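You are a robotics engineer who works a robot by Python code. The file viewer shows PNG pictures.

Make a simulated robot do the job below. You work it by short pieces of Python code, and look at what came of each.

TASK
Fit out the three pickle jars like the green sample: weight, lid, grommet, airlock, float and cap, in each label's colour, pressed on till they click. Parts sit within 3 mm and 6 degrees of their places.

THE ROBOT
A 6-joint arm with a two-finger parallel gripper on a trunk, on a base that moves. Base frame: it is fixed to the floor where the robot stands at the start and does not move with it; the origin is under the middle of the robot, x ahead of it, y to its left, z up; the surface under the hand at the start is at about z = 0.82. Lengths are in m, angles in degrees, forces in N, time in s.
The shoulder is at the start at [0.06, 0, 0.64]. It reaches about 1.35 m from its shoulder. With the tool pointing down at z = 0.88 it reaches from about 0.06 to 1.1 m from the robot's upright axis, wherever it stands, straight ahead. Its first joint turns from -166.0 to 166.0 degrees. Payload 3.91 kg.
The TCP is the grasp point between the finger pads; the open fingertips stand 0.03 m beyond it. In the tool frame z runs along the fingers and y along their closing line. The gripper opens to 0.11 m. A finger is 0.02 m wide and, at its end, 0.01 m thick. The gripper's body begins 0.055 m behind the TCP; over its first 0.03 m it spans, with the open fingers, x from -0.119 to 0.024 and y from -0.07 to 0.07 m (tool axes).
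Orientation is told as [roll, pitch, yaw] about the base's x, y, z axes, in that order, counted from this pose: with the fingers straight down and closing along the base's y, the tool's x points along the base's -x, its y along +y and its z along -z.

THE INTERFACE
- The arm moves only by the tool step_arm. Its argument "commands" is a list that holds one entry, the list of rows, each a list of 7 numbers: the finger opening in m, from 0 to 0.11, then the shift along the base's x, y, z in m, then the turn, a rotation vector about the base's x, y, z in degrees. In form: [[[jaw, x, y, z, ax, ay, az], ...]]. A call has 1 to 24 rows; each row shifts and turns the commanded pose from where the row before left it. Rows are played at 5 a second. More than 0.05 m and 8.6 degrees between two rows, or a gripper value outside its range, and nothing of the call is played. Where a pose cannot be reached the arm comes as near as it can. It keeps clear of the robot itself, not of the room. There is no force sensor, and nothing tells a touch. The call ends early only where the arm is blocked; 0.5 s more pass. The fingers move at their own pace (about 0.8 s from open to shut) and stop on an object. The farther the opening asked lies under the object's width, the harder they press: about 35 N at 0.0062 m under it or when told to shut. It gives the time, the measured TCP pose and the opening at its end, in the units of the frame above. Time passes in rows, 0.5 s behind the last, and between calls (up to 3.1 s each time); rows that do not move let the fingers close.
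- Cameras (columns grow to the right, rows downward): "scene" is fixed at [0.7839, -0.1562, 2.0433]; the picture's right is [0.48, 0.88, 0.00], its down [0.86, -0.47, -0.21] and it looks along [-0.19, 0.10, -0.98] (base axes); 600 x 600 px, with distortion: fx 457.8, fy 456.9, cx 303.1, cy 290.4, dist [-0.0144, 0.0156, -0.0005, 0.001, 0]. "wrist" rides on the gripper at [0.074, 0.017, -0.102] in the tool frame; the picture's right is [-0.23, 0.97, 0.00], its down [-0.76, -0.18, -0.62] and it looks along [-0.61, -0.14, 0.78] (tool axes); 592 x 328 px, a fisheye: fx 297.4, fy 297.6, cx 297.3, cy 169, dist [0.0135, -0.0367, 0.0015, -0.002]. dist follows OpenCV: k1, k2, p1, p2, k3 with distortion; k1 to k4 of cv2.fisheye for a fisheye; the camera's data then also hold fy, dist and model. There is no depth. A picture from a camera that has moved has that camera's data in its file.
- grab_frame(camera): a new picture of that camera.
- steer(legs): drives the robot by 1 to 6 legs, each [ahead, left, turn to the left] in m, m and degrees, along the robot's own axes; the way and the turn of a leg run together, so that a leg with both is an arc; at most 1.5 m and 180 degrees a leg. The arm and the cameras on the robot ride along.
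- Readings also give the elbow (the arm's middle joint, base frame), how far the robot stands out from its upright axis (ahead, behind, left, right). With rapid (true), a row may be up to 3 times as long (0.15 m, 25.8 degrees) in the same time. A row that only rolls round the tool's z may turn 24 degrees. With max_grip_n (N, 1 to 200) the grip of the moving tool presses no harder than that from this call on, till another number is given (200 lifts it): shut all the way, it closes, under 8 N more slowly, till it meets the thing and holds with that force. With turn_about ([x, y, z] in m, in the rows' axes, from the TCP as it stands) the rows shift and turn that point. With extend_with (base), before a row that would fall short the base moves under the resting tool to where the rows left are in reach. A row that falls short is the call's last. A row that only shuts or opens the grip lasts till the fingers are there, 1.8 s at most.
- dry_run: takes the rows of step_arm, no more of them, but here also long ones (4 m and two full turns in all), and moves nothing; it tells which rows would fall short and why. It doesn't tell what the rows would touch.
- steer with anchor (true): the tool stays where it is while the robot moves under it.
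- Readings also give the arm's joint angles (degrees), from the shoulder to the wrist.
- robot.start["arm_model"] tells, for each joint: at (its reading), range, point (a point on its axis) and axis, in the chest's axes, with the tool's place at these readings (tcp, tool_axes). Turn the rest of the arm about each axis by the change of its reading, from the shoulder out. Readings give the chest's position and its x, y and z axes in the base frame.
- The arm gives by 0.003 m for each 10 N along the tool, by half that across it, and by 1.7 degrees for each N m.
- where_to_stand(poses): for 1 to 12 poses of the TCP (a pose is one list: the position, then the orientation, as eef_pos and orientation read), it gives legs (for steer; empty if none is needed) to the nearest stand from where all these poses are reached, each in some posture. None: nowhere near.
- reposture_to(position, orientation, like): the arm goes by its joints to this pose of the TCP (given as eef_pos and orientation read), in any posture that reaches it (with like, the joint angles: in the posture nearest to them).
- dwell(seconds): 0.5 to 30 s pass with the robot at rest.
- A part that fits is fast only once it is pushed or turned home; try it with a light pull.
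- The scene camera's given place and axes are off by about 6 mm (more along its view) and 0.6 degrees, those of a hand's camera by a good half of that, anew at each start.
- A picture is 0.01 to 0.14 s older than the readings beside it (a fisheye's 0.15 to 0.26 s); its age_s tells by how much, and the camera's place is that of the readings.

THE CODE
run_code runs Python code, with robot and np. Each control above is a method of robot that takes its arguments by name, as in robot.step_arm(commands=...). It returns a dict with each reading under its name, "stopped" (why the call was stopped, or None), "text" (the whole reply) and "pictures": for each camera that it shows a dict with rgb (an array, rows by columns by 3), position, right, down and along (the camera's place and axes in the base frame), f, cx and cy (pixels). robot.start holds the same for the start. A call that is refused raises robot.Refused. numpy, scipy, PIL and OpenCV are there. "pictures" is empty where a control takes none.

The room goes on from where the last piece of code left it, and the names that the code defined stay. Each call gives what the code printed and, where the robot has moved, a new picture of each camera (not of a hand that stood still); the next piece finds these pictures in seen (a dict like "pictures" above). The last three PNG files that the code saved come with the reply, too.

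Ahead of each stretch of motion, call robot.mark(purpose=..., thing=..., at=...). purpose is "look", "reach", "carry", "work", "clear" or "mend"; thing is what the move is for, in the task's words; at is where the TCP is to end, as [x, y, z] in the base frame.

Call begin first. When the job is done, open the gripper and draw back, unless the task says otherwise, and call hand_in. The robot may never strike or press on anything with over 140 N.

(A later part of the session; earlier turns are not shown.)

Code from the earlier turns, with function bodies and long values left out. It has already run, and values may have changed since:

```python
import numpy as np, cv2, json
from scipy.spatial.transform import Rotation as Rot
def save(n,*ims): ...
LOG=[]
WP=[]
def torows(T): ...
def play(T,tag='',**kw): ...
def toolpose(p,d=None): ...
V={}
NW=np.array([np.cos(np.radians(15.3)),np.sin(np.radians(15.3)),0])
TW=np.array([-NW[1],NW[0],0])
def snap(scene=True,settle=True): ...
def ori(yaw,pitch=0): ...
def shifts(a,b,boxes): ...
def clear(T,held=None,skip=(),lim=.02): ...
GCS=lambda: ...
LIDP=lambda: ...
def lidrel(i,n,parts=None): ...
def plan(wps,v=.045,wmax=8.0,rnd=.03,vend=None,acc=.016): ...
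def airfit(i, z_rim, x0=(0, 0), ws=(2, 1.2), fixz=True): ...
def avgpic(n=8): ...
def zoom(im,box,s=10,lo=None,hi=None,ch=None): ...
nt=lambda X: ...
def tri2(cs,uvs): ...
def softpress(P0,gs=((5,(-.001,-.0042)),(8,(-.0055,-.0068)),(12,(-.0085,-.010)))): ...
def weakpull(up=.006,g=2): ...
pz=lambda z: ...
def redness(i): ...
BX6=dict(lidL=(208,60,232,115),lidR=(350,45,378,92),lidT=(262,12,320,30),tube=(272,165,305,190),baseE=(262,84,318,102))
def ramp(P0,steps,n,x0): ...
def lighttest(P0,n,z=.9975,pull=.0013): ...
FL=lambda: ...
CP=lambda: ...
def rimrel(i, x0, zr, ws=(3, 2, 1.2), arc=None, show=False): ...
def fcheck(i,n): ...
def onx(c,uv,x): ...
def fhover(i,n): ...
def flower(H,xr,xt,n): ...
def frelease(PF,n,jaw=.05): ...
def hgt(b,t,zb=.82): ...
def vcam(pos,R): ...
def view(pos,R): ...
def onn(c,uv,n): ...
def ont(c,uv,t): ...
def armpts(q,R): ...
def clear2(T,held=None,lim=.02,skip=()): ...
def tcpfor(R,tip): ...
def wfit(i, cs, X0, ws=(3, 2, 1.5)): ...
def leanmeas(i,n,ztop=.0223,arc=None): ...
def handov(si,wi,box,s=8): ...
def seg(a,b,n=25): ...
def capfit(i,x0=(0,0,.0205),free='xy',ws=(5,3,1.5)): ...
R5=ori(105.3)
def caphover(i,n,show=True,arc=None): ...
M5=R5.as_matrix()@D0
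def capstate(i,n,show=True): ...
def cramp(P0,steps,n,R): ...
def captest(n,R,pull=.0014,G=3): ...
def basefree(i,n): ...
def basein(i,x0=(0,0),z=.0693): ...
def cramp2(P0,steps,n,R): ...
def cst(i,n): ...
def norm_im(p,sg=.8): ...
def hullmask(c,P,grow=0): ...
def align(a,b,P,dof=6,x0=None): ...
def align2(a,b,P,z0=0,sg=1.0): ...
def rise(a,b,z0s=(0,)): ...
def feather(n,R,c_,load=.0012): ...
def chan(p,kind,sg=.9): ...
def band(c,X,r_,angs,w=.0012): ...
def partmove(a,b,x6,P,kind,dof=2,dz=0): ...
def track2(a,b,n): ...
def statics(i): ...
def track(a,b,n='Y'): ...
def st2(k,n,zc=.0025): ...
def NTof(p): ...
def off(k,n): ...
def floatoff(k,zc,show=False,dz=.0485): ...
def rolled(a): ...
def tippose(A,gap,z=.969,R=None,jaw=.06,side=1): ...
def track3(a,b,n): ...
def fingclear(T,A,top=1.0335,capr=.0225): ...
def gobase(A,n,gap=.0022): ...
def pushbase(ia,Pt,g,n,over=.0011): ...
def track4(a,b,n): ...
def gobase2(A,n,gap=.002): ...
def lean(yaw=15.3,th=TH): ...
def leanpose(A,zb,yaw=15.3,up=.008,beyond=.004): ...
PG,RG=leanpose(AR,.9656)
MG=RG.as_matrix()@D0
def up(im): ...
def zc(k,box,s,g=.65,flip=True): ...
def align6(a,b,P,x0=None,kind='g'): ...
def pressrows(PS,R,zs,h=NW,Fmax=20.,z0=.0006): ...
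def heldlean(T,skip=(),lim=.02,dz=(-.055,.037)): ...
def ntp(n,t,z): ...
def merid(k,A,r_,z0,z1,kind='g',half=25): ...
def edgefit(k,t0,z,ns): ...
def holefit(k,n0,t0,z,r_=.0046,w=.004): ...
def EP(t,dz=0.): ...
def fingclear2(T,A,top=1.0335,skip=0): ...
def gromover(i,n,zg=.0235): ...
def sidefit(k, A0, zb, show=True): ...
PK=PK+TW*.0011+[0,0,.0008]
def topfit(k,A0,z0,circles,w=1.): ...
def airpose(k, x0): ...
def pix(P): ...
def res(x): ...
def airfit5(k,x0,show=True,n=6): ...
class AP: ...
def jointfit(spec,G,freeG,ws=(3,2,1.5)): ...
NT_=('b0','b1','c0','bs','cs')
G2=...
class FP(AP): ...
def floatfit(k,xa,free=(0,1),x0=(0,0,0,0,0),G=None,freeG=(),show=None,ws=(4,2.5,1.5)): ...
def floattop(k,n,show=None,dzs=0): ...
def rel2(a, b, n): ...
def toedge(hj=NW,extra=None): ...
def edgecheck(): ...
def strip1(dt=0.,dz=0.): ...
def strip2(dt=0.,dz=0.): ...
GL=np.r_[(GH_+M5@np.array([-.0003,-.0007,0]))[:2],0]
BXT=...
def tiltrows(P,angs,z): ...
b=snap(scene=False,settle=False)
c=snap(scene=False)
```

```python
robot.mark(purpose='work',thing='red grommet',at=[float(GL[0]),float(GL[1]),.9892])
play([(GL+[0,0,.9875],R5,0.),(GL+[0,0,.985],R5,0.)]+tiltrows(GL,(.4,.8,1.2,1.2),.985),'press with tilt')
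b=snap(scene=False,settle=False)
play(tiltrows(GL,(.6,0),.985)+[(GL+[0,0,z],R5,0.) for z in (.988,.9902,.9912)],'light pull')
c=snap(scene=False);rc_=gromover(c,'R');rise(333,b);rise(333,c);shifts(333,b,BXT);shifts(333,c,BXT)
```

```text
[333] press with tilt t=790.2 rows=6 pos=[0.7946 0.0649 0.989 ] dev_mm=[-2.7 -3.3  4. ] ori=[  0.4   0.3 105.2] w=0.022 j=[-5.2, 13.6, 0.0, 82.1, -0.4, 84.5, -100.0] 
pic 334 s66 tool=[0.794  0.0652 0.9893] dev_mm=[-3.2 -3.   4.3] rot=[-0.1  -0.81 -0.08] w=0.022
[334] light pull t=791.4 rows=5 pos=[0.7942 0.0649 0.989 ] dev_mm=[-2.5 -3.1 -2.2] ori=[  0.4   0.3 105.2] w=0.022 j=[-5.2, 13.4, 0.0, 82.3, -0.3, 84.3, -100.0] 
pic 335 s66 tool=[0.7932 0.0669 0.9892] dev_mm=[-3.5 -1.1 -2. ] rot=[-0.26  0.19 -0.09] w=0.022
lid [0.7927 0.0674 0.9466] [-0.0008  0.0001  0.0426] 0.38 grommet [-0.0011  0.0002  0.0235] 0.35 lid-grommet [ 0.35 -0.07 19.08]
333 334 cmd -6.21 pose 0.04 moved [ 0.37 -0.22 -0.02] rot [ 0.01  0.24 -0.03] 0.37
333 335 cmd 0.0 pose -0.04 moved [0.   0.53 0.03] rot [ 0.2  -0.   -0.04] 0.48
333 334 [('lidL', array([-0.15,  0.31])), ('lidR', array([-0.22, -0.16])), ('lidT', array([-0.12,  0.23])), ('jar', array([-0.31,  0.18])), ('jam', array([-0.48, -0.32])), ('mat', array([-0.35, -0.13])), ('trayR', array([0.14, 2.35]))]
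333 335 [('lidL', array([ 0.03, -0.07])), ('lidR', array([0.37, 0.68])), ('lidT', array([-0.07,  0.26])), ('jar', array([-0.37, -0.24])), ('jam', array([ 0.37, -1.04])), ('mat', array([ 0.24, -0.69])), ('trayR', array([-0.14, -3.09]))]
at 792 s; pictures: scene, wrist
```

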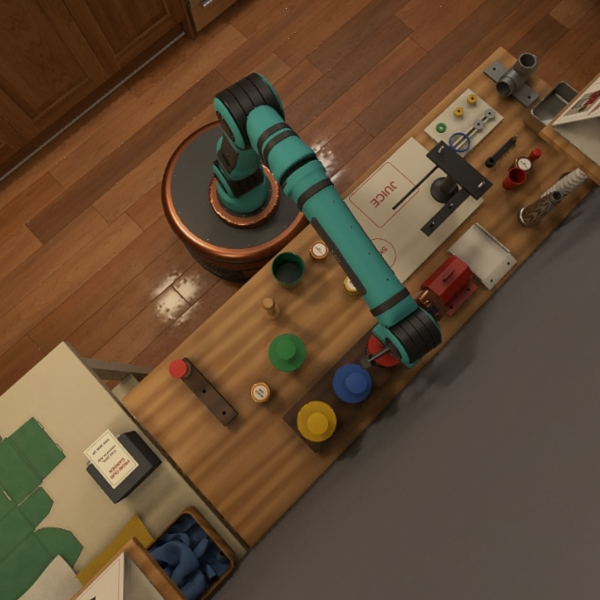

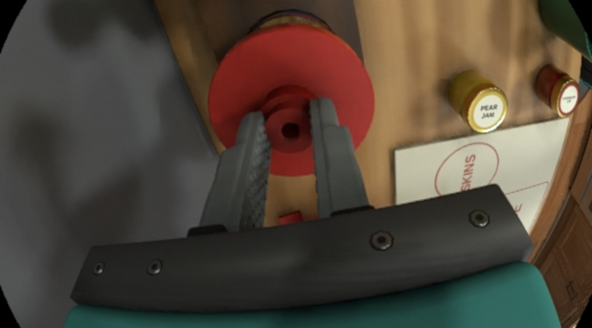

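```python
print(LOG[-1].keys(),len(LOG))
idx={id(p['e']):k for k,p in enumerate(WP) if 'e' in p}
s=''
for j,e in enumerate(LOG):
    if e['t']<180 or e['t']>470: continue
    if e['tag']=='rest': continue
    s+=f"{e['t']:.0f} p{idx.get(id(e),'-')} {e['tag'][:22]} y{e['cp'][1]:.3f} z{e['cp'][2]*1e3:.1f} d{(e['pos'][2]-e['cp'][2])*1e3:.1f} w{e['w']*1e3:.0f}\n"
print(s)
```

```text
dict_keys(['tag', 'pos', 'ori', 'w', 'cp', 'cR', 'jaw', 'j', 't']) 688
181 p- light pull y0.070 z1012.5 d0.1 w36
183 p- clear, over collar y0.070 z1013.6 d1.1 w36
184 p- seat y0.070 z1004.7 d1.3 w36
185 p- press y0.070 z997.7 d4.7 w36
187 p- press y0.070 z994.6 d7.7 w36
188 p- ease, open y0.070 z998.5 d0.2 w48
190 p- up along y0.070 z1025.0 d-1.1 w43
191 p- weak grip y0.070 z1025.0 d-0.1 w36
192 p- light pull y0.070 z1030.0 d1.0 w36
194 p- lift clear y0.070 z1075.0 d-1.2 w35
196 p- over collar y0.070 z1034.0 d0.7 w36
197 p- seat y0.070 z1024.0 d2.9 w36
198 p- press, sliding y0.070 z1012.4 d5.0 w36
200 p- press, sliding y0.070 z1002.9 d7.0 w36
200 p- press, sliding y0.070 z995.4 d12.8 w36
202 p- ease, open y0.070 z1004.0 d-0.1 w42
203 p- weak grip y0.070 z1001.0 d-0.3 w38
204 p- light pull y0.070 z1006.0 d-1.0 w38
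210 p- to rack edge y-0.422 z914.0 d0.5 w36
212 p- down beside edge y-0.419 z881.8 d0.3 w36
214 p- touch edge y-0.413 z881.8 d-0.6 w36
215 p- lean grommet on edge y-0.407 z881.8 d-0.2 w36
216 p- draw up y-0.407 z886.8 d-3.2 w37
217 p- draw up y-0.407 z889.8 d-5.0 w36
218 p- off edge y-0.424 z885.5 d0.1 w36
220 p- guide grommet clear y-0.441 z883.2 d1.3 w36
224 p- over rack hole y-0.376 z907.2 d-0.2 w36
226 p- enter y-0.376 z898.0 d0.8 w36
227 p- set, open y-0.376 z882.5 d0.7 w48
229 p- gR hover y-0.438 z891.0 d0.8 w36
231 p- gR down, grip y-0.439 z857.3 d0.0 w24
236 p- gR over lid y0.070 z1002.0 d-1.1 w24
238 p- seat y0.070 z988.6 d0.9 w24
239 p- press y0.070 z981.6 d7.7 w24
240 p- ease y0.070 z987.8 d1.5 w24
241 p- light pull y0.070 z992.1 d-1.5 w25
242 p- open y0.070 z992.1 d-1.1 w36
248 p- aR down, grip y-0.376 z904.0 d-0.7 w36
253 p- aR over grommet y0.069 z1048.5 d0.1 w36
255 p- enter y0.069 z1024.2 d0.4 w37
256 p- press, grip 5 N y0.069 z1017.0 d3.6 w36
257 p- press, grip 8 N y0.069 z1014.4 d4.8 w36
257 p- press, grip 12 N y0.069 z1011.2 d6.4 w36
258 p- relax grip y0.069 z1011.2 d0.5 w36
259 p- light pull y0.069 z1018.2 d0.4 w36
261 p- lift clear y0.069 z1040.2 d0.1 w36
262 p- over collar y0.069 z1021.2 d-0.6 w36
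264 p- gentle press y0.069 z1009.9 d1.2 w36
265 p- relax grip y0.069 z1009.9 d1.2 w36
267 p- light pull y0.069 z1014.9 d-0.6 w36
268 p- gentle press y0.069 z1007.2 d0.8 w36
270 p- relax grip y0.069 z1007.2 d2.5 w36
271 p- light pull y0.069 z1012.7 d0.7 w36
273 p- set, open y0.069 z1009.0 d0.6 w43
274 p- grip base y0.070 z1001.0 d-0.1 w36
277 p- clear, over collar y0.070 z1010.0 d0.1 w36
278 p- seat y0.069 z1000.3 d0.8 w36
279 p- press y0.069 z994.5 d5.4 w36
280 p- ease y0.069 z999.8 d0.1 w36
281 p- relax grip y0.069 z999.8 d0.1 w38
282 p- light pull y0.069 z1004.8 d-1.2 w38
285 p- clear, over collar y0.069 z1010.3 d0.5 w36
286 p- set y0.070 z1002.0 d1.0 w36
287 p- open y0.070 z1002.0 d0.1 w46
290 p- up y0.070 z1063.5 d0.2 w46
290 p- narrow y0.070 z1063.5 d1.3 w31
292 p- press rim y0.070 z1050.5 d8.9 w28
294 p- draw back y0.070 z1063.5 d0.7 w28
294 p- open y0.070 z1063.5 d0.4 w46
296 p- down along y0.070 z998.5 d0.6 w46
298 p- weak grip y0.070 z998.5 d1.1 w37
299 p- light pull y0.070 z1002.5 d-0.1 w38
306 p- to rack edge y-0.420 z882.5 d0.4 w36
307 p- press on edge y-0.413 z882.5 d-0.4 w36
308 p- off edge y-0.420 z882.5 d0.0 w36
309 p- press on edge y-0.410 z882.5 d-0.3 w36
310 p- off edge y-0.420 z882.5 d0.0 w36
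311 p- press on edge y-0.407 z882.5 d-0.3 w36
313 p- off edge y-0.420 z882.5 d-0.2 w36
315 p- draw along edge y-0.414 z885.0 d-1.7 w36
317 p- off edge y-0.420 z883.8 d-0.3 w36
319 p- draw along edge y-0.411 z886.6 d-5.1 w36
320 p- off edge y-0.420 z883.8 d0.5 w36
322 p- guide grommet clear y-0.441 z881.4 d2.3 w36
326 p- over rack hole y-0.376 z905.7 d0.7 w36
327 p- enter y-0.376 z896.2 d-0.3 w36
328 p- set, open y-0.376 z880.7 d0.6 w48
331 p- gR hover y-0.467 z904.0 d0.1 w42
333 p- behind grommet y-0.473 z871.1 d-0.9 w0
336 p- tip grommet upright y-0.454 z872.1 d-1.4 w0
337 p- rise, open y-0.458 z892.1 d-0.9 w38
339 p- gR down, grip y-0.448 z857.8 d0.8 w22
344 p- gR over lid y0.070 z1002.0 d0.1 w22
346 p- seat y0.069 z989.0 d5.6 w22
347 p- press y0.069 z981.9 d6.8 w22
348 p- ease y0.069 z987.4 d1.3 w22
350 p- light pull y0.069 z992.4 d-2.1 w24
351 p- open y0.069 z990.9 d0.9 w36
356 p- aR down, grip y-0.376 z882.6 d-0.5 w37
360 p- aR over grommet y0.070 z1027.2 d0.0 w37
362 p- enter y0.069 z1004.5 d0.2 w37
364 p- press, grip 4 N y0.069 z998.0 d2.0 w37
364 p- press, grip 6.5 N y0.069 z996.0 d3.9 w37
366 p- press, grip 9 N y0.069 z993.6 d3.5 w38
367 p- press, grip 12 N y0.069 z991.0 d5.7 w37
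368 p- open y0.069 z991.0 d-1.3 w45
369 p- up y0.069 z997.5 d-2.1 w45
371 p- weak grip y0.069 z997.5 d-1.9 w37
372 p- light pull y0.069 z998.8 d-1.2 w37
373 p- light pull y0.069 z999.6 d-1.9 w37
374 p- open y0.069 z999.6 d-0.4 w45
381 p- aB down, grip y-0.356 z882.6 d-0.1 w37
385 p- carry aB y-0.045 z1027.2 d1.0 w37
387 p- enter aB y-0.049 z1022.0 d-0.6 w37
388 p- enter aB y-0.049 z1005.0 d-0.9 w38
390 p160 press y-0.049 z998.0 d3.4 w38
391 p161 press y-0.049 z996.0 d3.9 w38
391 p162 press y-0.049 z993.6 d5.2 w37
392 p163 press y-0.049 z991.0 d7.5 w37
392 p- open y-0.049 z991.0 d-0.1 w45
393 p164 up y-0.049 z997.5 d-1.4 w45
395 p- lightgrip y-0.049 z997.5 d-1.0 w37
396 p- pull y-0.049 z998.8 d-2.3 w37
397 p167 open y-0.049 z998.8 d-0.5 w51
401 p- reach aY y-0.395 z882.6 d-0.7 w48
403 p- grip aY y-0.395 z882.6 d-1.3 w37
407 p- carry aY y-0.162 z1027.2 d0.8 w37
409 p- enter aY y-0.161 z1022.3 d0.9 w37
411 p- enter aY y-0.161 z1005.0 d1.1 w38
412 p173 press y-0.161 z998.0 d2.5 w38
413 p174 press y-0.161 z996.0 d2.4 w38
413 p175 press y-0.161 z993.6 d4.3 w37
414 p176 press y-0.161 z991.0 d6.3 w37
415 p- open y-0.161 z991.0 d-1.2 w45
416 p177 up y-0.161 z997.5 d-0.4 w45
416 p- lightgrip y-0.161 z997.5 d0.1 w38
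418 p- pull y-0.161 z998.9 d-0.6 w38
419 p- lightgrip y-0.161 z998.9 d-0.5 w38
420 p- pull y-0.161 z1000.1 d-1.5 w38
421 p182 open y-0.161 z1000.1 d1.1 w50
425 p- reach f2 y-0.437 z872.6 d0.1 w37
428 p- grip f2 y-0.437 z872.6 d0.8 w20
431 p- carry f2 y-0.161 z1092.0 d-0.3 w20
433 p- lower f2 y-0.162 z1059.6 d0.7 w20
434 p- lower f2 y-0.162 z1058.1 d0.1 w20
435 p- release f2 y-0.162 z1058.1 d0.3 w35
438 p- shut y-0.163 z1058.6 d1.0 w0
439 p- press f y-0.163 z1037.6 d20.9 w0
441 p- back off y-0.163 z1066.1 d-0.6 w34
445 p- reach f1 y-0.335 z872.6 d1.1 w36
447 p- grip f1 y-0.335 z872.2 d0.7 w20
451 p- carry f1 y-0.047 z1092.0 d-0.5 w20
453 p- lower f y-0.049 z1058.8 d0.9 w20
454 p- trim y-0.048 z1058.8 d0.8 w20
454 p- release f y-0.048 z1058.8 d0.4 w36
460 p- look left y0.325 z1210.0 d0.3 w36
464 p- reach f3 y0.574 z900.4 d-0.5 w40
466 p- down f3 y0.576 z872.4 d-0.5 w35
468 p- grip f3 y0.576 z872.4 d-0.5 w20
at 792 s; pictures: none, as the robot has not moved
```

```python
def lg(t0,t1):
    s=''
    for j,e in enumerate(LOG):
        if e['t']<t0 or e['t']>t1: continue
        if e['tag']=='rest':
            if id(e) in idx: s=s.rstrip('\n')+f" P{idx[id(e)]}\n"
            continue
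        s+=f"{e['t']:.0f} {e['tag'][:22]} y{e['cp'][1]:.3f} z{e['cp'][2]*1e3:.1f} d{(e['pos'][2]-e['cp'][2])*1e3:.1f} w{e['w']*1e3:.0f}"+(f" p{idx[id(e)]}" if id(e) in idx else '')+"\n"
    print(s)
lg(95,181);lg(470,762)
```

```text
95 set, open y0.068 z988.3 d-0.2 w36
97 gY hover y0.171 z889.0 d0.1 w37 P39
99 gY down y0.171 z857.0 d0.7 w37
99 grip y0.171 z857.0 d-1.8 w24 P40
104 gY over lid y-0.162 z1004.0 d0.8 w24 P41
106 seat y-0.162 z984.8 d4.1 w24
106 press y-0.162 z978.8 d10.1 w24 P42
108 pull y-0.162 z990.8 d0.9 w24 P43
109 reopen y-0.162 z989.6 d0.2 w31
110 grip y-0.162 z989.6 d0.8 w24 P44
112 clear, press y-0.162 z980.1 d7.9 w24 P45
114 pull y-0.162 z992.6 d-2.3 w24 P46
115 set, open y-0.162 z988.0 d0.4 w36
118 gB hover y-0.288 z886.0 d0.0 w36 P47
120 gB down y-0.288 z857.3 d0.8 w36
120 grip y-0.288 z857.3 d0.7 w22 P48
124 gB over lid y-0.058 z1005.7 d1.1 w22 P49
126 seat y-0.058 z986.6 d2.2 w22
126 press y-0.057 z981.6 d7.1 w22 P50
128 pull y-0.059 z992.4 d-1.6 w22 P51
129 set, open y-0.059 z988.8 d0.2 w36
132 aR hover y-0.376 z951.0 d-0.9 w56 P52
134 aR down y-0.377 z895.4 d-0.0 w48
135 grip y-0.377 z895.4 d1.4 w36 P53
140 aR over jar y0.069 z1047.0 d0.1 w36 P54
142 aR half y0.071 z1030.3 d4.7 w36 P55
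143 lift, shift y0.069 z1039.3 d0.5 w36 P56
145 enter y0.070 z1029.0 d0.8 w36
146 seat y0.070 z1012.0 d2.4 w36
146 press y0.070 z1005.5 d8.7 w36 P57
148 pull y0.070 z1018.0 d-1.3 w36 P58
150 lift clear y0.070 z1040.0 d-0.0 w36 P59
151 seat y0.069 z1010.0 d10.4 w36 P60
153 lift, shift y0.070 z1022.5 d0.0 w36 P61
154 seat y0.070 z1015.2 d0.1 w36
155 press y0.070 z1005.2 d8.7 w36 P62
157 pull y0.070 z1015.7 d0.3 w36 P63
158 lift clear y0.070 z1040.2 d0.8 w36 P64
160 over collar y0.069 z1022.8 d0.5 w36 P65
161 seat y0.070 z1012.8 d2.2 w36
162 press y0.070 z1002.3 d12.4 w36 P66
163 ease y0.070 z1012.8 d1.3 w36
164 light pull y0.070 z1016.8 d-2.0 w36 P67
166 lift clear y0.070 z1058.8 d0.0 w36 P68
168 over collar y0.070 z1022.8 d0.1 w36 P69
169 seat y0.070 z1013.0 d1.7 w36 P70
171 press, sliding y0.070 z1004.5 d5.0 w36 P71
172 light pull y0.070 z1013.5 d-1.3 w36 P72
175 clear, over collar y0.070 z1017.2 d-0.7 w36 P73
176 seat y0.070 z1007.3 d1.1 w36 P74
178 press, sliding y0.070 z996.8 d11.7 w36 P75
179 ease y0.070 z1006.8 d0.4 w36 P76
181 light pull y0.070 z1012.5 d0.1 w36

474 carry f3 y0.072 z1092.0 d-0.3 w20 P198
476 lower f3 y0.073 z1059.5 d0.5 w20 P199
476 trim y0.074 z1058.5 d1.4 w20
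477 release f3 y0.074 z1058.5 d-0.9 w36 P200
481 reach cY y0.420 z945.4 d-1.2 w60 P201
484 down cY y0.544 z852.3 d-0.4 w60 P202
486 grip cY y0.544 z852.3 d-0.5 w44 P203
492 carry cY y-0.159 z1082.7 d0.3 w44
493 carry cY y-0.162 z1081.0 d0.3 w44 P204
495 lower cY y-0.163 z1061.5 d1.1 w44 P205
496 enter cY y-0.163 z1054.5 d0.2 w44 P206
498 press y-0.163 z1049.8 d3.1 w44 p207
498 press y-0.163 z1047.5 d1.9 w44 p208
499 press y-0.163 z1045.1 d4.1 w44 p209
500 press y-0.163 z1042.7 d7.0 w44 p210
500 open y-0.163 z1042.7 d-1.1 w52 p211
501 lightgrip y-0.163 z1042.7 d-1.4 w44 P212
502 pull y-0.163 z1044.1 d-0.4 w44 P213
504 lift test y-0.163 z1047.6 d-0.9 w44 P214
506 lift clear y-0.163 z1068.7 d0.1 w44 P215
507 over collar y-0.163 z1051.9 d-0.7 w44 P216
509 enter collar y-0.163 z1044.7 d-1.6 w44 P217
510 press y-0.163 z1040.2 d2.4 w44 p218
511 press y-0.163 z1037.9 d4.7 w44 p219
512 press y-0.163 z1035.5 d7.0 w44 p220
512 press y-0.163 z1031.9 d8.1 w44 p221
513 open y-0.163 z1031.9 d-1.1 w52 P222
515 lightgrip y-0.163 z1031.9 d0.4 w44 P223
516 pull y-0.163 z1033.1 d-0.8 w44 P224
517 open y-0.163 z1033.1 d0.3 w60 p225 P226
519 lightgrip y-0.162 z1033.1 d0.6 w44 P227
520 pull y-0.162 z1034.7 d-0.8 w44 P228
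521 pull y-0.162 z1035.4 d-1.1 w44 P229
524 clear, over collar y-0.163 z1042.8 d-0.6 w44 P230
526 enter collar y-0.162 z1032.3 d1.7 w44 P231
527 press y-0.162 z1028.4 d3.8 w44 P232
528 press y-0.162 z1026.5 d5.3 w44
529 open y-0.162 z1026.5 d0.1 w50 P233
530 lightgrip y-0.163 z1026.5 d0.2 w44 P234
532 pull y-0.163 z1028.3 d-0.7 w44 P235
534 press y-0.163 z1020.3 d5.1 w44 P236
535 ease y-0.163 z1025.6 d-0.2 w44 P237
536 probe y-0.162 z1026.0 d-0.3 w44 P238
538 open y-0.162 z1026.0 d-0.1 w60
541 reach cB y-0.454 z851.8 d0.9 w58 P239
543 grip cB y-0.455 z851.8 d-0.3 w44
547 carry cB y-0.047 z1081.0 d0.7 w44 P240
549 enter cB y-0.047 z1057.5 d0.6 w45 P241
550 press y-0.047 z1051.2 d1.7 w45 P242
551 press y-0.047 z1049.2 d2.8 w45 P243
552 press y-0.047 z1047.2 d4.7 w45 P244
554 press y-0.047 z1045.4 d4.1 w44 P245
555 open y-0.047 z1045.4 d0.4 w52 P246
557 lightgrip y-0.047 z1045.4 d0.6 w45 P247
558 pull y-0.047 z1047.2 d-1.1 w45 P248
561 lift, press y-0.047 z1036.7 d6.7 w45 P249
562 press y-0.047 z1034.9 d6.8 w44 P250
563 open y-0.047 z1034.9 d1.2 w53 P251
566 lightgrip y-0.047 z1034.9 d0.3 w45 P252
567 pull y-0.047 z1036.2 d-0.9 w45 P253
569 lift clear y-0.047 z1059.0 d-0.6 w45 P254
571 lower y-0.047 z1044.0 d-1.2 w45 P255
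572 enter y-0.047 z1035.6 d0.1 w45 P256
577 over y-0.047 z1069.0 d-2.0 w0 P257
582 press y-0.047 z1068.0 d-1.6 w0 P258
584 beside y-0.047 z1053.5 d-0.3 w58 P259
587 nudge y-0.047 z1053.5 d-2.0 w47 P260
588 lightgrip y-0.048 z1053.5 d-0.6 w45 P261
590 pull y-0.048 z1055.6 d0.1 w45 P262
594 lift clear, back y-0.048 z1063.0 d-1.3 w45 P263
595 enter y-0.048 z1054.3 d0.5 w45 P264
600 over y-0.048 z1069.0 d0.2 w0 P265
605 press y-0.048 z1068.0 d-0.5 w0 P266
608 beside base y-0.046 z1001.7 d-0.6 w60 P267
610 push base y-0.046 z1001.7 d0.1 w60 P268
614 beside red base y0.070 z1001.7 d-1.3 w60 P269
615 push base y0.071 z1001.7 d-0.7 w60 P270
621 reach cR y-0.422 z863.8 d-2.3 w58 P271
623 grip cR y-0.422 z852.4 d-0.6 w44
628 carry cR y0.069 z1076.0 d-0.5 w44 P272
631 enter cR y0.069 z1054.5 d-0.7 w44 P273
637 over y0.069 z1069.0 d-1.0 w0 P274
641 press cR y0.069 z1068.0 d-1.2 w0 P275
644 beside base y0.070 z1001.7 d-1.0 w60 P276
646 push base y0.071 z1001.7 d-1.0 w60 P277
648 up to cap y0.069 z1051.0 d-0.7 w56 P278
652 lift clear y0.069 z1085.0 d-0.6 w44 P279
654 lower y0.069 z1060.5 d-0.7 w44 P280
656 enter y0.069 z1053.2 d-0.7 w44 P281
660 limited press y0.069 z1049.0 d-0.4 w56 P282
662 beside base y0.070 z1001.7 d0.2 w60 P283
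664 push base y0.071 z1001.7 d-0.3 w60 P284
669 lean in y0.063 z1007.4 d0.8 w58 P285
671 lean grip y0.065 z998.4 d-0.2 w38 P286
674 lift clear y0.065 z1032.4 d-0.2 w38 P287
676 enter y0.065 z1000.2 d-0.2 w38 P288
679 low press y0.065 z992.2 d5.4 w37 p289
680 ease y0.065 z998.0 d-0.3 w37 P290
681 light pull y0.065 z1000.0 d-1.6 w37 P291
688 to rack edge y-0.408 z885.5 d-1.3 w37 P292
690 lean, draw up y-0.398 z885.3 d-4.4 w37 p293
691 draw up y-0.397 z887.1 d-4.4 w37 p294
693 ease, lower y-0.405 z880.8 d0.9 w37 P295
696 over hole y-0.400 z907.0 d0.0 w38 P296
699 set in rack y-0.399 z878.5 d0.4 w38 p297
703 to grommet y-0.401 z887.5 d-0.1 w38 P298
705 grip gR y-0.401 z857.5 d-0.6 w22
710 carry gR y0.068 z1001.0 d-1.3 w22 P299
712 enter gR y0.069 z991.2 d0.3 w22 P300
713 press gR y0.069 z988.0 d1.9 w22 p301
714 press gR y0.069 z986.0 d2.8 w22 p302
714 press gR y0.069 z984.0 d4.8 w22 p303
715 press gR y0.069 z982.2 d6.6 w22 p304
716 light pull y0.069 z991.2 d-2.4 w22 P305
722 to airlock y-0.401 z889.0 d0.4 w56 P306
725 lean grip y-0.398 z880.0 d-0.3 w38 P307
730 carry aR y0.065 z1027.0 d1.0 w38 P308
733 lift clear y0.064 z1062.0 d-1.5 w37 P309
736 right airlock y0.062 z1043.0 d-1.8 w37 P310
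738 enter y0.063 z1031.5 d-0.8 w37 P311
740 enter y0.063 z1016.4 d0.0 w37 P312
743 regrip y0.065 z999.0 d-1.2 w55 P313
745 lean grip y0.066 z999.0 d0.0 w38 P314
748 press aR y0.066 z993.2 d4.1 w38 p315
749 light pull y0.066 z999.2 d1.1 w38 P316
755 to rack edge y-0.408 z885.5 d-0.5 w37 P317
758 lean, draw up y-0.397 z885.1 d-3.9 w37 p318
759 draw up y-0.397 z888.5 d-5.4 w37 p319
761 ease, lower y-0.405 z880.8 d-0.4 w37 P321
at 792 s; pictures: none, as the robot has not moved
```

```python
for a,b,n in ((267,268,'B'),(269,270,'R'),(276,277,'R'),(283,284,'R')):
    print('---',a,b,n);
    try: track4(a,b,n)
    except Exception as e: print(e)
print([ (k,WP[k]['e']['tag'],round(WP[k]['e']['t'])) for k in range(148,183) if 'e' in WP[k]])
```

```text
--- 267 268 B
267 268 cmd 0.0 pose 0.6 moved [1.85 0.68 0.04] rot [0.02 0.05 0.  ] 0.29
      hand n,t [1.96 0.16] lid [0.03 0.08] base [ 0.72 -0.12] float [ 0.56 -0.19] cap skirt [ 0.68 -0.18]
--- 269 270 R
269 270 cmd 0.0 pose 0.4 moved [3.12 0.64 0.02] rot [-0.07  0.14 -0.07] 0.92
      hand n,t [ 3.18 -0.21] lid [ 0.3  -0.14] base [ 0.31 -0.14] float [ 0.33 -0.16] cap skirt [2.38 1.97]
--- 276 277 R
276 277 cmd 0.0 pose -0.22 moved [2.3  0.41 0.62] rot [ 0.02 -0.01 -0.05] 0.65
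      hand n,t [ 2.33 -0.21] lid [ 0.23 -0.26] base [ 0.93 -0.28] float [ 1.15 -0.28] cap skirt [ 1.37 -0.22]
--- 283 284 R
283 284 cmd 0.0 pose -0.27 moved [1.86 0.78 0.15] rot [ 0.05  0.01 -0.05] 0.72
      hand n,t [2.   0.26] lid [ 0.03 -0.17] base [ 0.57 -0.15] float [ 0.54 -0.18] cap skirt [ 0.46 -0.21]
[(148, 'rest', 365), (149, 'rest', 366), (150, 'rest', 367), (151, 'rest', 369), (152, 'rest', 372), (153, 'rest', 373), (154, 'rest', 374), (155, 'rest', 375), (156, 'rest', 381), (157, 'rest', 385), (158, 'rest', 387), (159, 'rest', 389), (160, 'press', 390), (161, 'press', 391), (162, 'press', 391), (163, 'press', 392), (164, 'up', 393), (165, 'rest', 395), (166, 'rest', 396), (167, 'open', 397), (168, 'rest', 402), (169, 'rest', 404), (170, 'rest', 408), (171, 'rest', 409), (172, 'rest', 411), (173, 'press', 412), (174, 'press', 413), (175, 'press', 413), (176, 'press', 414), (177, 'up', 416), (178, 'rest', 417), (179, 'rest', 418), (180, 'rest', 419), (181, 'rest', 421), (182, 'open', 421)]
at 792 s; pictures: none, as the robot has not moved
```

```python
robot.mark(purpose='work',thing='red grommet',at=[float(GL[0]),float(GL[1]),.9892])
play([(GL+[0,0,.9875],R5,0.),(GL+[0,0,.9835],R5,0.)]+tiltrows(GL,(.8,1.6,2.3,2.6,2.6),.9835),'press with tilt')
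b=snap(scene=False,settle=False)
play(tiltrows(GL,(1.6,.6,0),.9835)+[(GL+[0,0,z],R5,0.) for z in (.9875,.9902,.9912)],'light pull')
c=snap(scene=False);rc_=gromover(c,'R');rise(335,b);rise(335,c);shifts(335,b,BXT);shifts(335,c,BXT)
save('a.png',np.hstack([zc(k,(245,70,340,170),5,.6,False) for k in (335,b,c)]))
```

```text
[335] press with tilt t=793.6 rows=7 pos=[0.7942 0.0662 0.9886] dev_mm=[-3.8 -2.2  5.1] ori=[  1.3   0.  105.4] w=0.0224 j=[-5.2, 14.1, 0.0, 81.5, -0.2, 85.6, -100.0] 
pic 336 s66 tool=[0.7938 0.0665 0.9887] dev_mm=[-4.2 -1.9  5.2] rot=[ 0.34 -1.21  0.01] w=0.0224
[336] light pull t=794.9 rows=6 pos=[0.7944 0.0655 0.9886] dev_mm=[-2.3 -2.5 -2.6] ori=[  0.6   0.  105.2] w=0.0221 j=[-5.2, 13.6, 0.0, 82.1, -0.1, 84.6, -100.1] 
pic 337 s66 tool=[0.7934 0.0651 0.9891] dev_mm=[-3.2 -2.9 -2.1] rot=[-0.28  0.28 -0.04] w=0.0221
lid [0.7932 0.0657 0.9467] [-0.0008 -0.0002  0.0425] 0.35 grommet [-0.0012  0.0002  0.0235] 0.32 lid-grommet [ 0.38 -0.41 18.97]
335 336 cmd -7.73 pose -0.48 moved [ 1.09 -0.2   0.09] rot [-0.19  1.06 -0.02] 0.67
335 337 cmd 0.0 pose -0.07 moved [-0.01 -0.56 -0.03] rot [-0.15  0.12  0.05] 0.56
335 336 [('lidL', array([-1.17,  1.15])), ('lidR', array([-2.3 , -2.98])), ('lidT', array([-1.67,  0.28])), ('jar', array([-2.33,  0.46])), ('jam', array([-2.74, -1.44])), ('mat', array([-2.13, -0.33])), ('trayR', array([-1.39,  4.01]))]
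335 337 [('lidL', array([-0.66,  0.26])), ('lidR', array([-0.55, -0.02])), ('lidT', array([-1.05,  0.19])), ('jar', array([-1.5 ,  0.67])), ('jam', array([-0.69,  0.73])), ('mat', array([-0.6 ,  0.49])), ('trayR', array([0.29, 5.2 ]))]
at 795 s; pictures: scene, wrist, a.png
```

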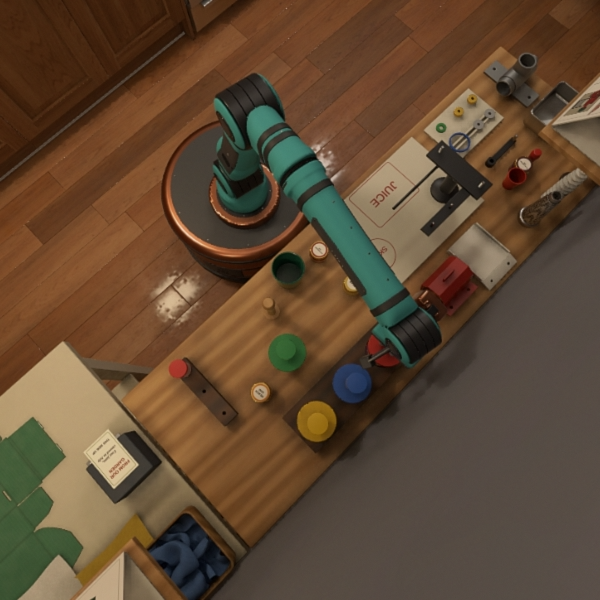

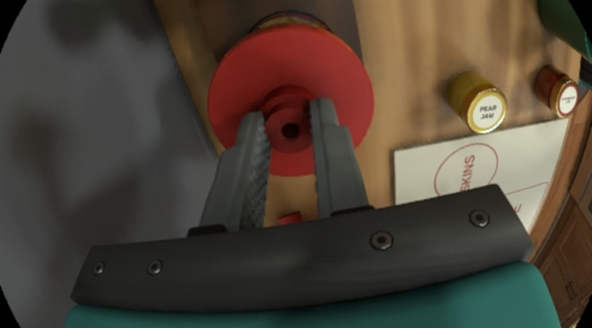

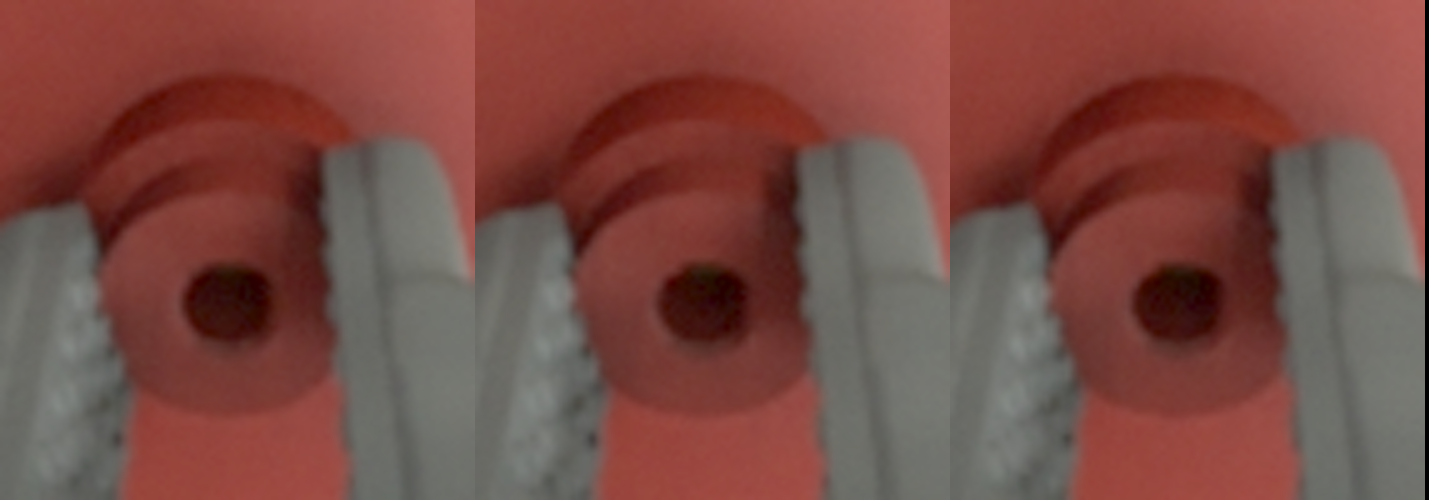

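```python
robot.mark(purpose='work',thing='red grommet',at=[float(GL[0]),float(GL[1]),.9892])
play([(GL+[0,0,.9897],R5,0.)]+tiltrows(GL,(-.25,-.5),.9897),'tilt, no press')
k0=337;ks=[]
def rep(k):
    x=rise(k0,k);r=gromover(k,'R');shifts(k0,k,{n:BXT[n] for n in('lidL','lidT','jar')})
k=snap(scene=False);rep(k)
play(tiltrows(GL,(-.8,-1.1),.9897),'tilt, no press')
k=snap(scene=False);rep(k)
```

```text
[337] tilt, no press t=796.2 rows=3 pos=[0.7925 0.0644 0.9886] dev_mm=[-3.9 -3.5 -1.1] ori=[  0.    0.1 105.2] w=0.0221 j=[-5.1, 13.4, 0.0, 82.4, -0.1, 84.1, -100.2] 
pic 338 s66 tool=[0.7922 0.065  0.989 ] dev_mm=[-4.2 -2.9 -0.7] rot=[-0.23  0.38 -0.09] w=0.0221
337 338 cmd -1.5 pose -0.11 moved [-0.   -0.41 -0.12] rot [ 0.13 -0.19 -0.02] 0.44
lid [0.7922 0.0657 0.9468] [-0.0008 -0.0001  0.0422] 0.37 grommet [-0.0012  0.0002  0.0235] 0.29 lid-grommet [ 0.41 -0.3  18.71]
337 338 [('lidL', array([ 0.33, -0.14])), ('lidT', array([0.45, 0.14])), ('jar', array([0.36, 0.13]))]
[338] tilt, no press t=797.1 rows=2 pos=[0.7925 0.0646 0.9885] dev_mm=[-3.6 -3.3 -1.2] ori=[ -0.1   0.1 105.2] w=0.0221 j=[-5.2, 13.3, 0.0, 82.5, -0.2, 83.9, -100.1] 
pic 339 s66 tool=[0.7924 0.065  0.9894] dev_mm=[-3.7 -2.9 -0.3] rot=[-0.22  0.8  -0.06] w=0.0221
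337 339 cmd -1.51 pose 0.25 moved [-0.24  0.04 -0.04] rot [ 0.18 -0.45 -0.03] 0.57
lid [0.7925 0.0657 0.9472] [-0.0007 -0.0001  0.0422] 0.38 grommet [-0.0012  0.0002  0.0235] 0.3 lid-grommet [ 0.46 -0.27 18.72]
337 339 [('lidL', array([ 0.56, -0.62])), ('lidT', array([ 0.64, -0.14])), ('jar', array([ 1.2 , -0.46]))]
at 798 s; pictures: scene, wrist
```

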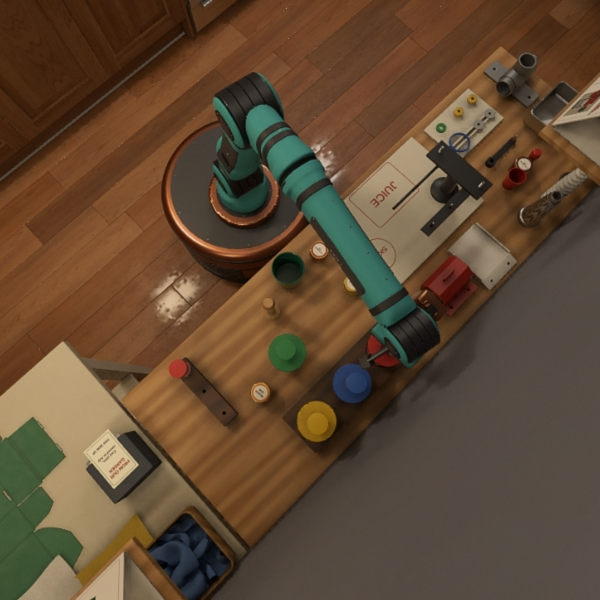

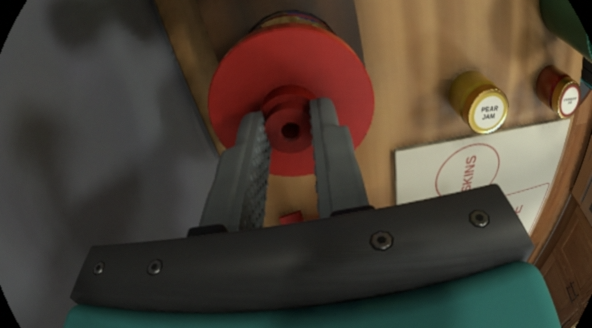

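```python
play(tiltrows(GL,(-1.5,-1.9),.9897),'tilt, no press')
k=snap(scene=False);rep(k)
play(tiltrows(GL,(-1.1,-.5),.9897)+[(GL+[0,0,.9900],R5,0.),(GL+[0,0,.9912],R5,0.)],'light pull')
k=snap(scene=False);rep(k)
```

```text
[339] tilt, no press t=798.2 rows=2 pos=[0.7926 0.0664 0.9892] dev_mm=[-3.1 -1.3 -0.5] ori=[ -0.9   0.2 105.1] w=0.0221 j=[-5.1, 12.9, 0.0, 82.9, 0.0, 82.9, -100.1] 
pic 340 s66 tool=[0.793  0.0664 0.9893] dev_mm=[-2.7 -1.4 -0.4] rot=[-0.34  0.74 -0.11] w=0.0221
337 340 cmd -1.52 pose 0.21 moved [-1.04 -0.27  0.03] rot [ 0.43 -1.34 -0.04] 0.65
lid [0.7934 0.0671 0.9468] [-0.0007  0.0002  0.0426] 0.35 grommet [-0.0011  0.0002  0.0235] 0.33 lid-grommet [ 0.41  0.01 19.06]
337 340 [('lidL', array([ 1.91, -2.69])), ('lidT', array([ 2.53, -0.34])), ('jar', array([ 2.93, -0.82]))]
[340] light pull t=799.7 rows=4 pos=[0.7937 0.0656 0.9889] dev_mm=[-3.  -2.4 -2.3] ori=[ -0.2  -0.1 105.3] w=0.0221 j=[-5.1, 13.2, 0.0, 82.5, 0.1, 83.8, -100.1] 
pic 341 s66 tool=[0.7936 0.0655 0.9892] dev_mm=[-3.  -2.5 -2. ] rot=[-0.05  0.05 -0.07] w=0.0221
337 341 cmd 0.0 pose 0.06 moved [ 0.16 -0.13  0.02] rot [ 0.25 -0.23 -0.01] 0.48
lid [0.7931 0.066  0.9464] [-0.0006  0.0003  0.0428] 0.39 grommet [-0.0012  0.0002  0.0235] 0.34 lid-grommet [ 0.58  0.15 19.27]
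337 341 [('lidL', array([ 1.04, -1.05])), ('lidT', array([ 2.05, -0.51])), ('jar', array([ 1.88, -0.9 ]))]
at 800 s; pictures: scene, wrist
```

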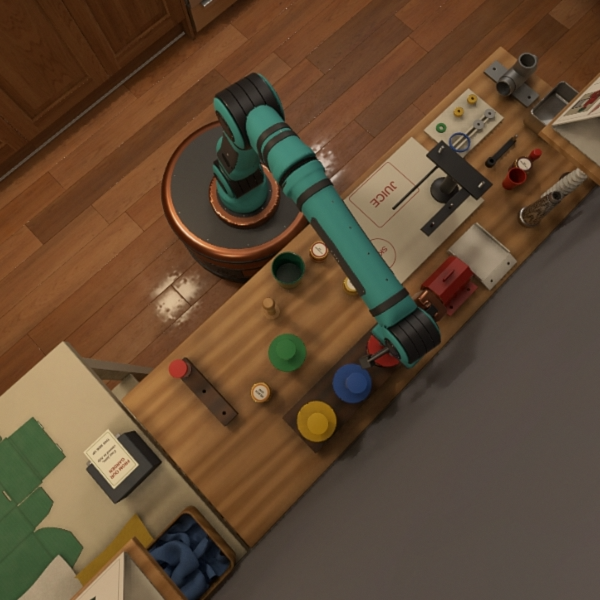

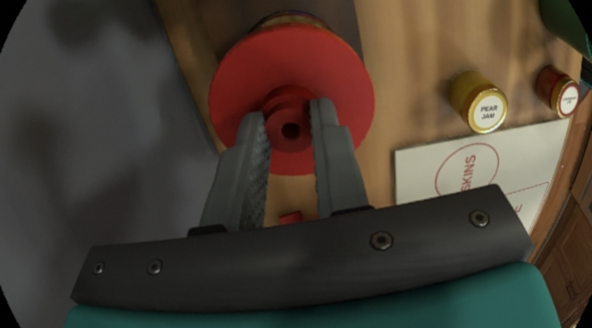

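```python
for ks_,n in (((146,147,148,149,150,151),'R'),((159,160,161,162,163,164),'B'),((172,173,174,175,176,177),'Y')):
    print(n)
    for k in ks_:
        X,rel,q=lidrel(k,n,LIDP()[:3]);a=airfit(k,-.0268,x0=(rel[0],rel[1]),fixz=False)
        e=WP[k]['e'];print(k,e['tag'],'cmd',round(e['cp'][2]*1e3,1),'lid',np.round(rel*1e3,2),q,'rim',np.round(a[0]*1e3,2),'base',np.round(a[1]*1e3,2),a[3],'lid-rim',round((rel[2]-a[0][2])*1e3,2),'load',round((rel[2]-e['cp'][2]+.9464)/.0003,1))
    for a,b in zip(ks_[:-1],ks_[1:]):shifts(a,b,{k:BX6[k] for k in ('lidT','tube','baseE')})
```

```text
R
146 rest cmd 1004.5 lid [ 0.97  0.52 58.15] 0.38 rim [  3.23  -0.01 -28.47] base [ 0.46  0.32 34.7 ] 0.17 lid-rim 86.62 load 0.2
147 rest cmd 998.0 lid [ 0.62  0.28 54.49] 0.37 rim [  1.52   0.06 -27.97] base [ 0.49  0.26 35.2 ] 0.17 lid-rim 82.46 load 9.6
148 rest cmd 996.0 lid [ 0.68  0.2  53.81] 0.37 rim [  2.67   0.4  -28.61] base [ 0.43  0.23 34.56] 0.23 lid-rim 82.42 load 14.0
149 rest cmd 993.6 lid [ 0.67  0.14 50.86] 0.32 rim [ -0.68   0.12 -25.85] base [ 1.21  0.53 37.32] 0.35 lid-rim 76.71 load 12.2
150 rest cmd 991.0 lid [ 0.66  0.05 50.34] 0.37 rim [ -1.73   0.06 -24.42] base [ 0.49 -0.29 38.75] 0.29 lid-rim 74.76 load 19.1
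151 rest cmd 997.5 lid [ 0.44  0.05 50.68] 0.28 rim [  0.37   0.29 -27.34] base [ 1.51 -0.3  35.83] 0.25 lid-rim 78.02 load -1.4
146 147 [('lidT', array([-0.51,  1.49])), ('tube', array([ 1.04, -0.11])), ('baseE', array([ 0.02, -0.02]))]
147 148 [('lidT', array([0.08, 0.12])), ('tube', array([-0.29,  1.11])), ('baseE', array([-0.24,  0.57]))]
148 149 [('lidT', array([-0.82,  0.84])), ('tube', array([-1.04,  5.35])), ('baseE', array([-0.22,  2.39]))]
149 150 [('lidT', array([-0.34,  0.03])), ('tube', array([-0.1 ,  0.51])), ('baseE', array([0.08, 0.27]))]
150 151 [('lidT', array([0.25, 0.44])), ('tube', array([0.08, 0.7 ])), ('baseE', array([0.09, 0.61]))]
B
159 rest cmd 1005.0 lid [ 2.32  0.03 58.17] 0.28 rim [  2.76  -0.13 -27.07] base [ 2.14  0.1  36.1 ] 0.21 lid-rim 85.24 load -1.4
160 press cmd 998.0 lid [ 2.07  0.11 55.13] 0.27 rim [  1.94  -0.13 -26.47] base [ 2.08  0.02 36.7 ] 0.14 lid-rim 81.6 load 11.8
161 press cmd 996.0 lid [ 2.09  0.1  53.41] 0.26 rim [  3.92  -0.11 -29.95] base [ 2.71  0.27 33.22] 0.13 lid-rim 83.36 load 12.7
162 press cmd 993.6 lid [ 2.06  0.11 52.16] 0.35 rim [  4.71   0.26 -29.22] base [ 1.72 -0.03 33.95] 0.22 lid-rim 81.39 load 16.5
163 press cmd 991.0 lid [ 2.04  0.09 51.87] 0.29 rim [  1.83   0.67 -26.5 ] base [ 0.81 -0.43 36.67] 0.31 lid-rim 78.37 load 24.2
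164 up cmd 997.5 lid [ 2.5  -0.74 47.69] 0.27 rim [  1.14  -0.25 -26.28] base [ 2.48 -0.62 36.89] 0.28 lid-rim 73.97 load -11.4
159 160 [('lidT', array([-0.26,  0.94])), ('tube', array([0.27, 0.75])), ('baseE', array([0.28, 0.32]))]
160 161 [('lidT', array([-0.14,  0.45])), ('tube', array([-0.38,  2.66])), ('baseE', array([-0.08,  1.31]))]
161 162 [('lidT', array([-0.03,  0.39])), ('tube', array([-0.3 ,  2.81])), ('baseE', array([-0.02,  1.08]))]
162 163 [('lidT', array([-0.15,  0.15])), ('tube', array([-0.04,  0.35])), ('baseE', array([0.11, 0.19]))]
163 164 [('lidT', array([-1.02,  0.81])), ('tube', None), ('baseE', array([-1.74,  3.61]))]
Y
172 rest cmd 1005.0 lid [-0.72 -0.27 58.1 ] 0.23 rim [  2.4    0.85 -31.05] base [ 0.42  0.4  32.12] 0.2 lid-rim 89.15 load -1.7
173 press cmd 998.0 lid [-0.5  -0.31 54.62] 0.25 rim [  3.16   0.68 -32.03] base [ 0.75  0.55 31.14] 0.26 lid-rim 86.65 load 10.1
174 press cmd 996.0 lid [-0.35  0.34 53.  ] 0.28 rim [  3.03   0.65 -32.53] base [ 0.72  0.81 30.64] 0.2 lid-rim 85.53 load 11.3
175 press cmd 993.6 lid [-0.53  0.33 52.05] 0.24 rim [ -2.49  -0.13 -23.31] base [-2.88 -0.56 39.86] 0.24 lid-rim 75.35 load 16.2
176 press cmd 991.0 lid [-0.58  0.19 51.66] 0.18 rim [ -1.9   -0.01 -24.57] base [-2.67 -0.45 38.6 ] 0.24 lid-rim 76.24 load 23.5
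177 up cmd 997.5 lid [-0.38  0.19 48.68] 0.22 rim [ -1.56  -0.22 -25.83] base [-0.34  0.11 37.35] 0.23 lid-rim 74.5 load -8.1
172 173 [('lidT', array([-0.3 ,  0.68])), ('tube', array([ 0.07, -0.06])), ('baseE', array([0.34, 0.08]))]
173 174 [('lidT', array([ 0.47, -0.05])), ('tube', array([-0.04,  1.02])), ('baseE', array([0.53, 0.35]))]
174 175 [('lidT', array([0.03, 0.55])), ('tube', array([-0.33,  2.08])), ('baseE', array([-0.28,  1.21]))]
175 176 [('lidT', array([-0.8 ,  0.22])), ('tube', array([0.23, 1.5 ])), ('baseE', array([-0.47,  0.49]))]
176 177 [('lidT', array([0.42, 0.58])), ('tube', array([-0.56,  5.41])), ('baseE', array([0.02, 3.11]))]
at 800 s; pictures: none, as the robot has not moved
```

```python
Q=GL+[0,0,.9893]
APK=ntp(.4650,-.5390,0)
PKc,_=leanpose(APK+np.array([.0033,.0014,0]),.848)
print(PKc,PK)
robot.mark(purpose='mend',thing='red airlock',at=[float(x) for x in PKc])
play([(Q,R5,0.),(Q,R5,.034),(Q+[0,0,.004],R5,.036)],'let go')
i=snap(scene=False);rel,x,E=gromover(i,'R',zg=.0235+.004)
LIDR=lidrel(i,'R',LIDP()[:3])[0]
zt=MG[:,2]
T=plan([(Q+[0,0,.07],R5,.04),(np.r_[Q[:2]-NW[:2]*.09-TW[:2]*.05,1.11],ori(90,-3),.05),(PKc+TW*.10-NW*.03+[0,0,.22],ori(35,-28),.058),(PKc-zt*.075+[0,0,.02],RG,.058),(PKc-zt*.045,RG,.058),(PKc-zt*.011,RG,.058)],v=.045,acc=.012,rnd=.04,vend=.005)
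print(len(T),clear(T),fingclear2(T,APK,top=.9135))
print(robot.dry_run(commands=[torows(T[:24])])['text'][:300])
save('a.png',zc(i,(245,70,340,170),7,.6,False))
```

```text
[ 0.5817 -0.3992  0.88  ] [ 0.5814 -0.3982  0.88  ]
[341] let go t=801.8 rows=3 pos=[0.794  0.0647 0.9939] dev_mm=[-2.7 -3.3  0.6] ori=[  0.1   0.  105.2] w=0.0359 j=[-5.1, 13.4, 0.0, 81.8, 0.0, 84.7, -100.1] 
pic 342 s66 tool=[0.7932 0.0653 0.9939] dev_mm=[-3.5 -2.7  0.6] rot=[-0.04  0.12 -0.1 ] w=0.0359
lid [0.7934 0.0682 0.9422] [-0.0028 -0.0011  0.0517] 0.43 grommet [-0.0003  0.001   0.0275] 0.48 lid-grommet [-2.5  -2.13 24.18]
22 {('fingers', 'jRc'): (0.0058, 0), ('fingers', 'aRp'): (0.006, 19), ('fingers', 'rack0'): (0.0111, 21), ('fingers', 'rack1'): (0.014, 21)} [9.1 8.2]
every row is in reach
at 802 s; pictures: scene, wrist, a.png
```

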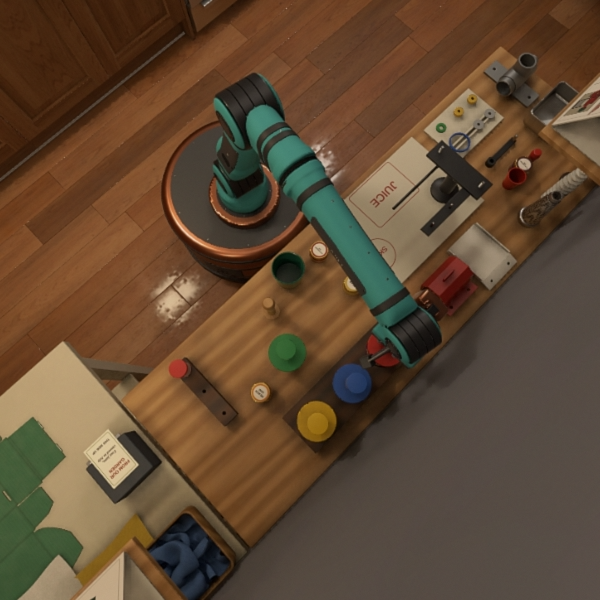

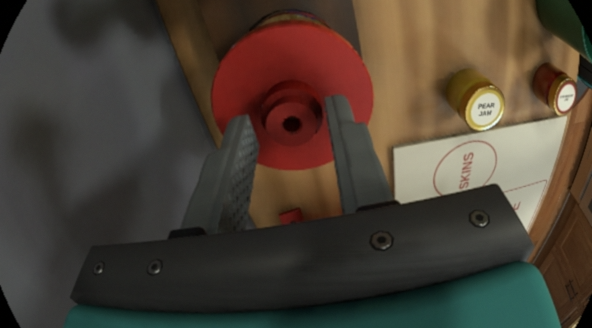

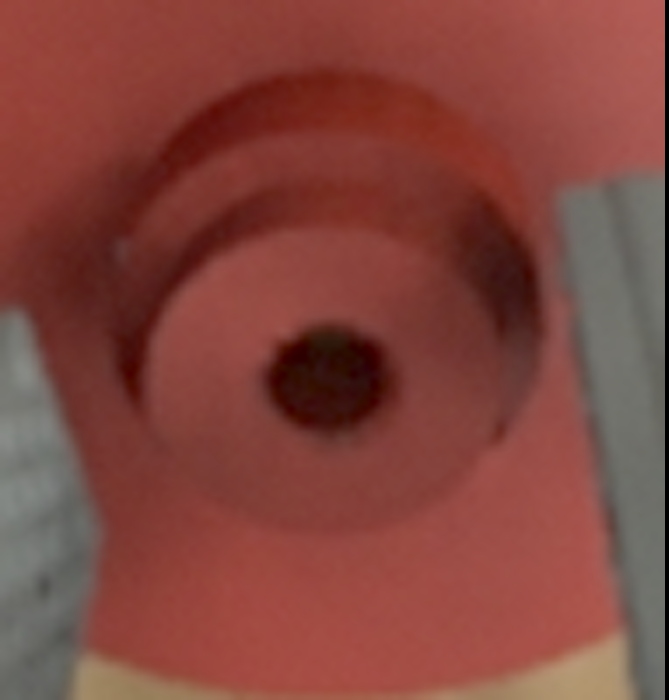

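```python
V['LR.x'],V['LR.y']=.7925,.0657
rel,x,E=gromover(342,'R',zg=.0235+.0045)
LIDR=lidrel(342,'R',LIDP()[:3])[0];print(LIDR)
print('cmd-space axis',WP[342]['e']['cp']+M5@np.r_[x[:2],0])
play(T,'to airlock')
i=snap(scene=False)
t,R=toolpose(WP[i]);print(NTof(t),t)
X=jointfit([(i,[12.8+11*.574,0,-32-11*.819,0,0],[0,1,2],NT_)],G2,[])[1][0]
save('a.png',zc(i,(200,0,400,230),4,.6))
```

```text
lid [0.7924 0.0652 0.946 ] [-0.0002  0.0007  0.0478] 0.35 grommet [-0.0005  0.0009  0.028 ] 0.49 lid-grommet [ 0.34 -0.25 19.82]
[0.7924 0.0652 0.946 ]
cmd-space axis [0.7956 0.0683 0.9933]
[342] to airlock t=807.6 rows=22 pos=[ 0.5713 -0.4033  0.8882] dev_mm=[-4.3 -2.5 -0.8] ori=[  0.2 -34.9  15.6] w=0.0571 j=[47.6, 2.0, 0.0, 111.1, 38.0, 56.1, -82.0] 
pic 343 s66 tool=[ 0.5719 -0.4028  0.8889] dev_mm=[-3.7 -2.  -0.1] rot=[0.11 0.21 0.4 ] w=0.0571
(0.44536918542458714, -0.5394899234299705) [ 0.5719 -0.4028  0.8889]
343 [ 20.32   0.45 -41.36   0.     0.  ] n 121 rms 0.36
at 808 s; pictures: scene, wrist, a.png
```

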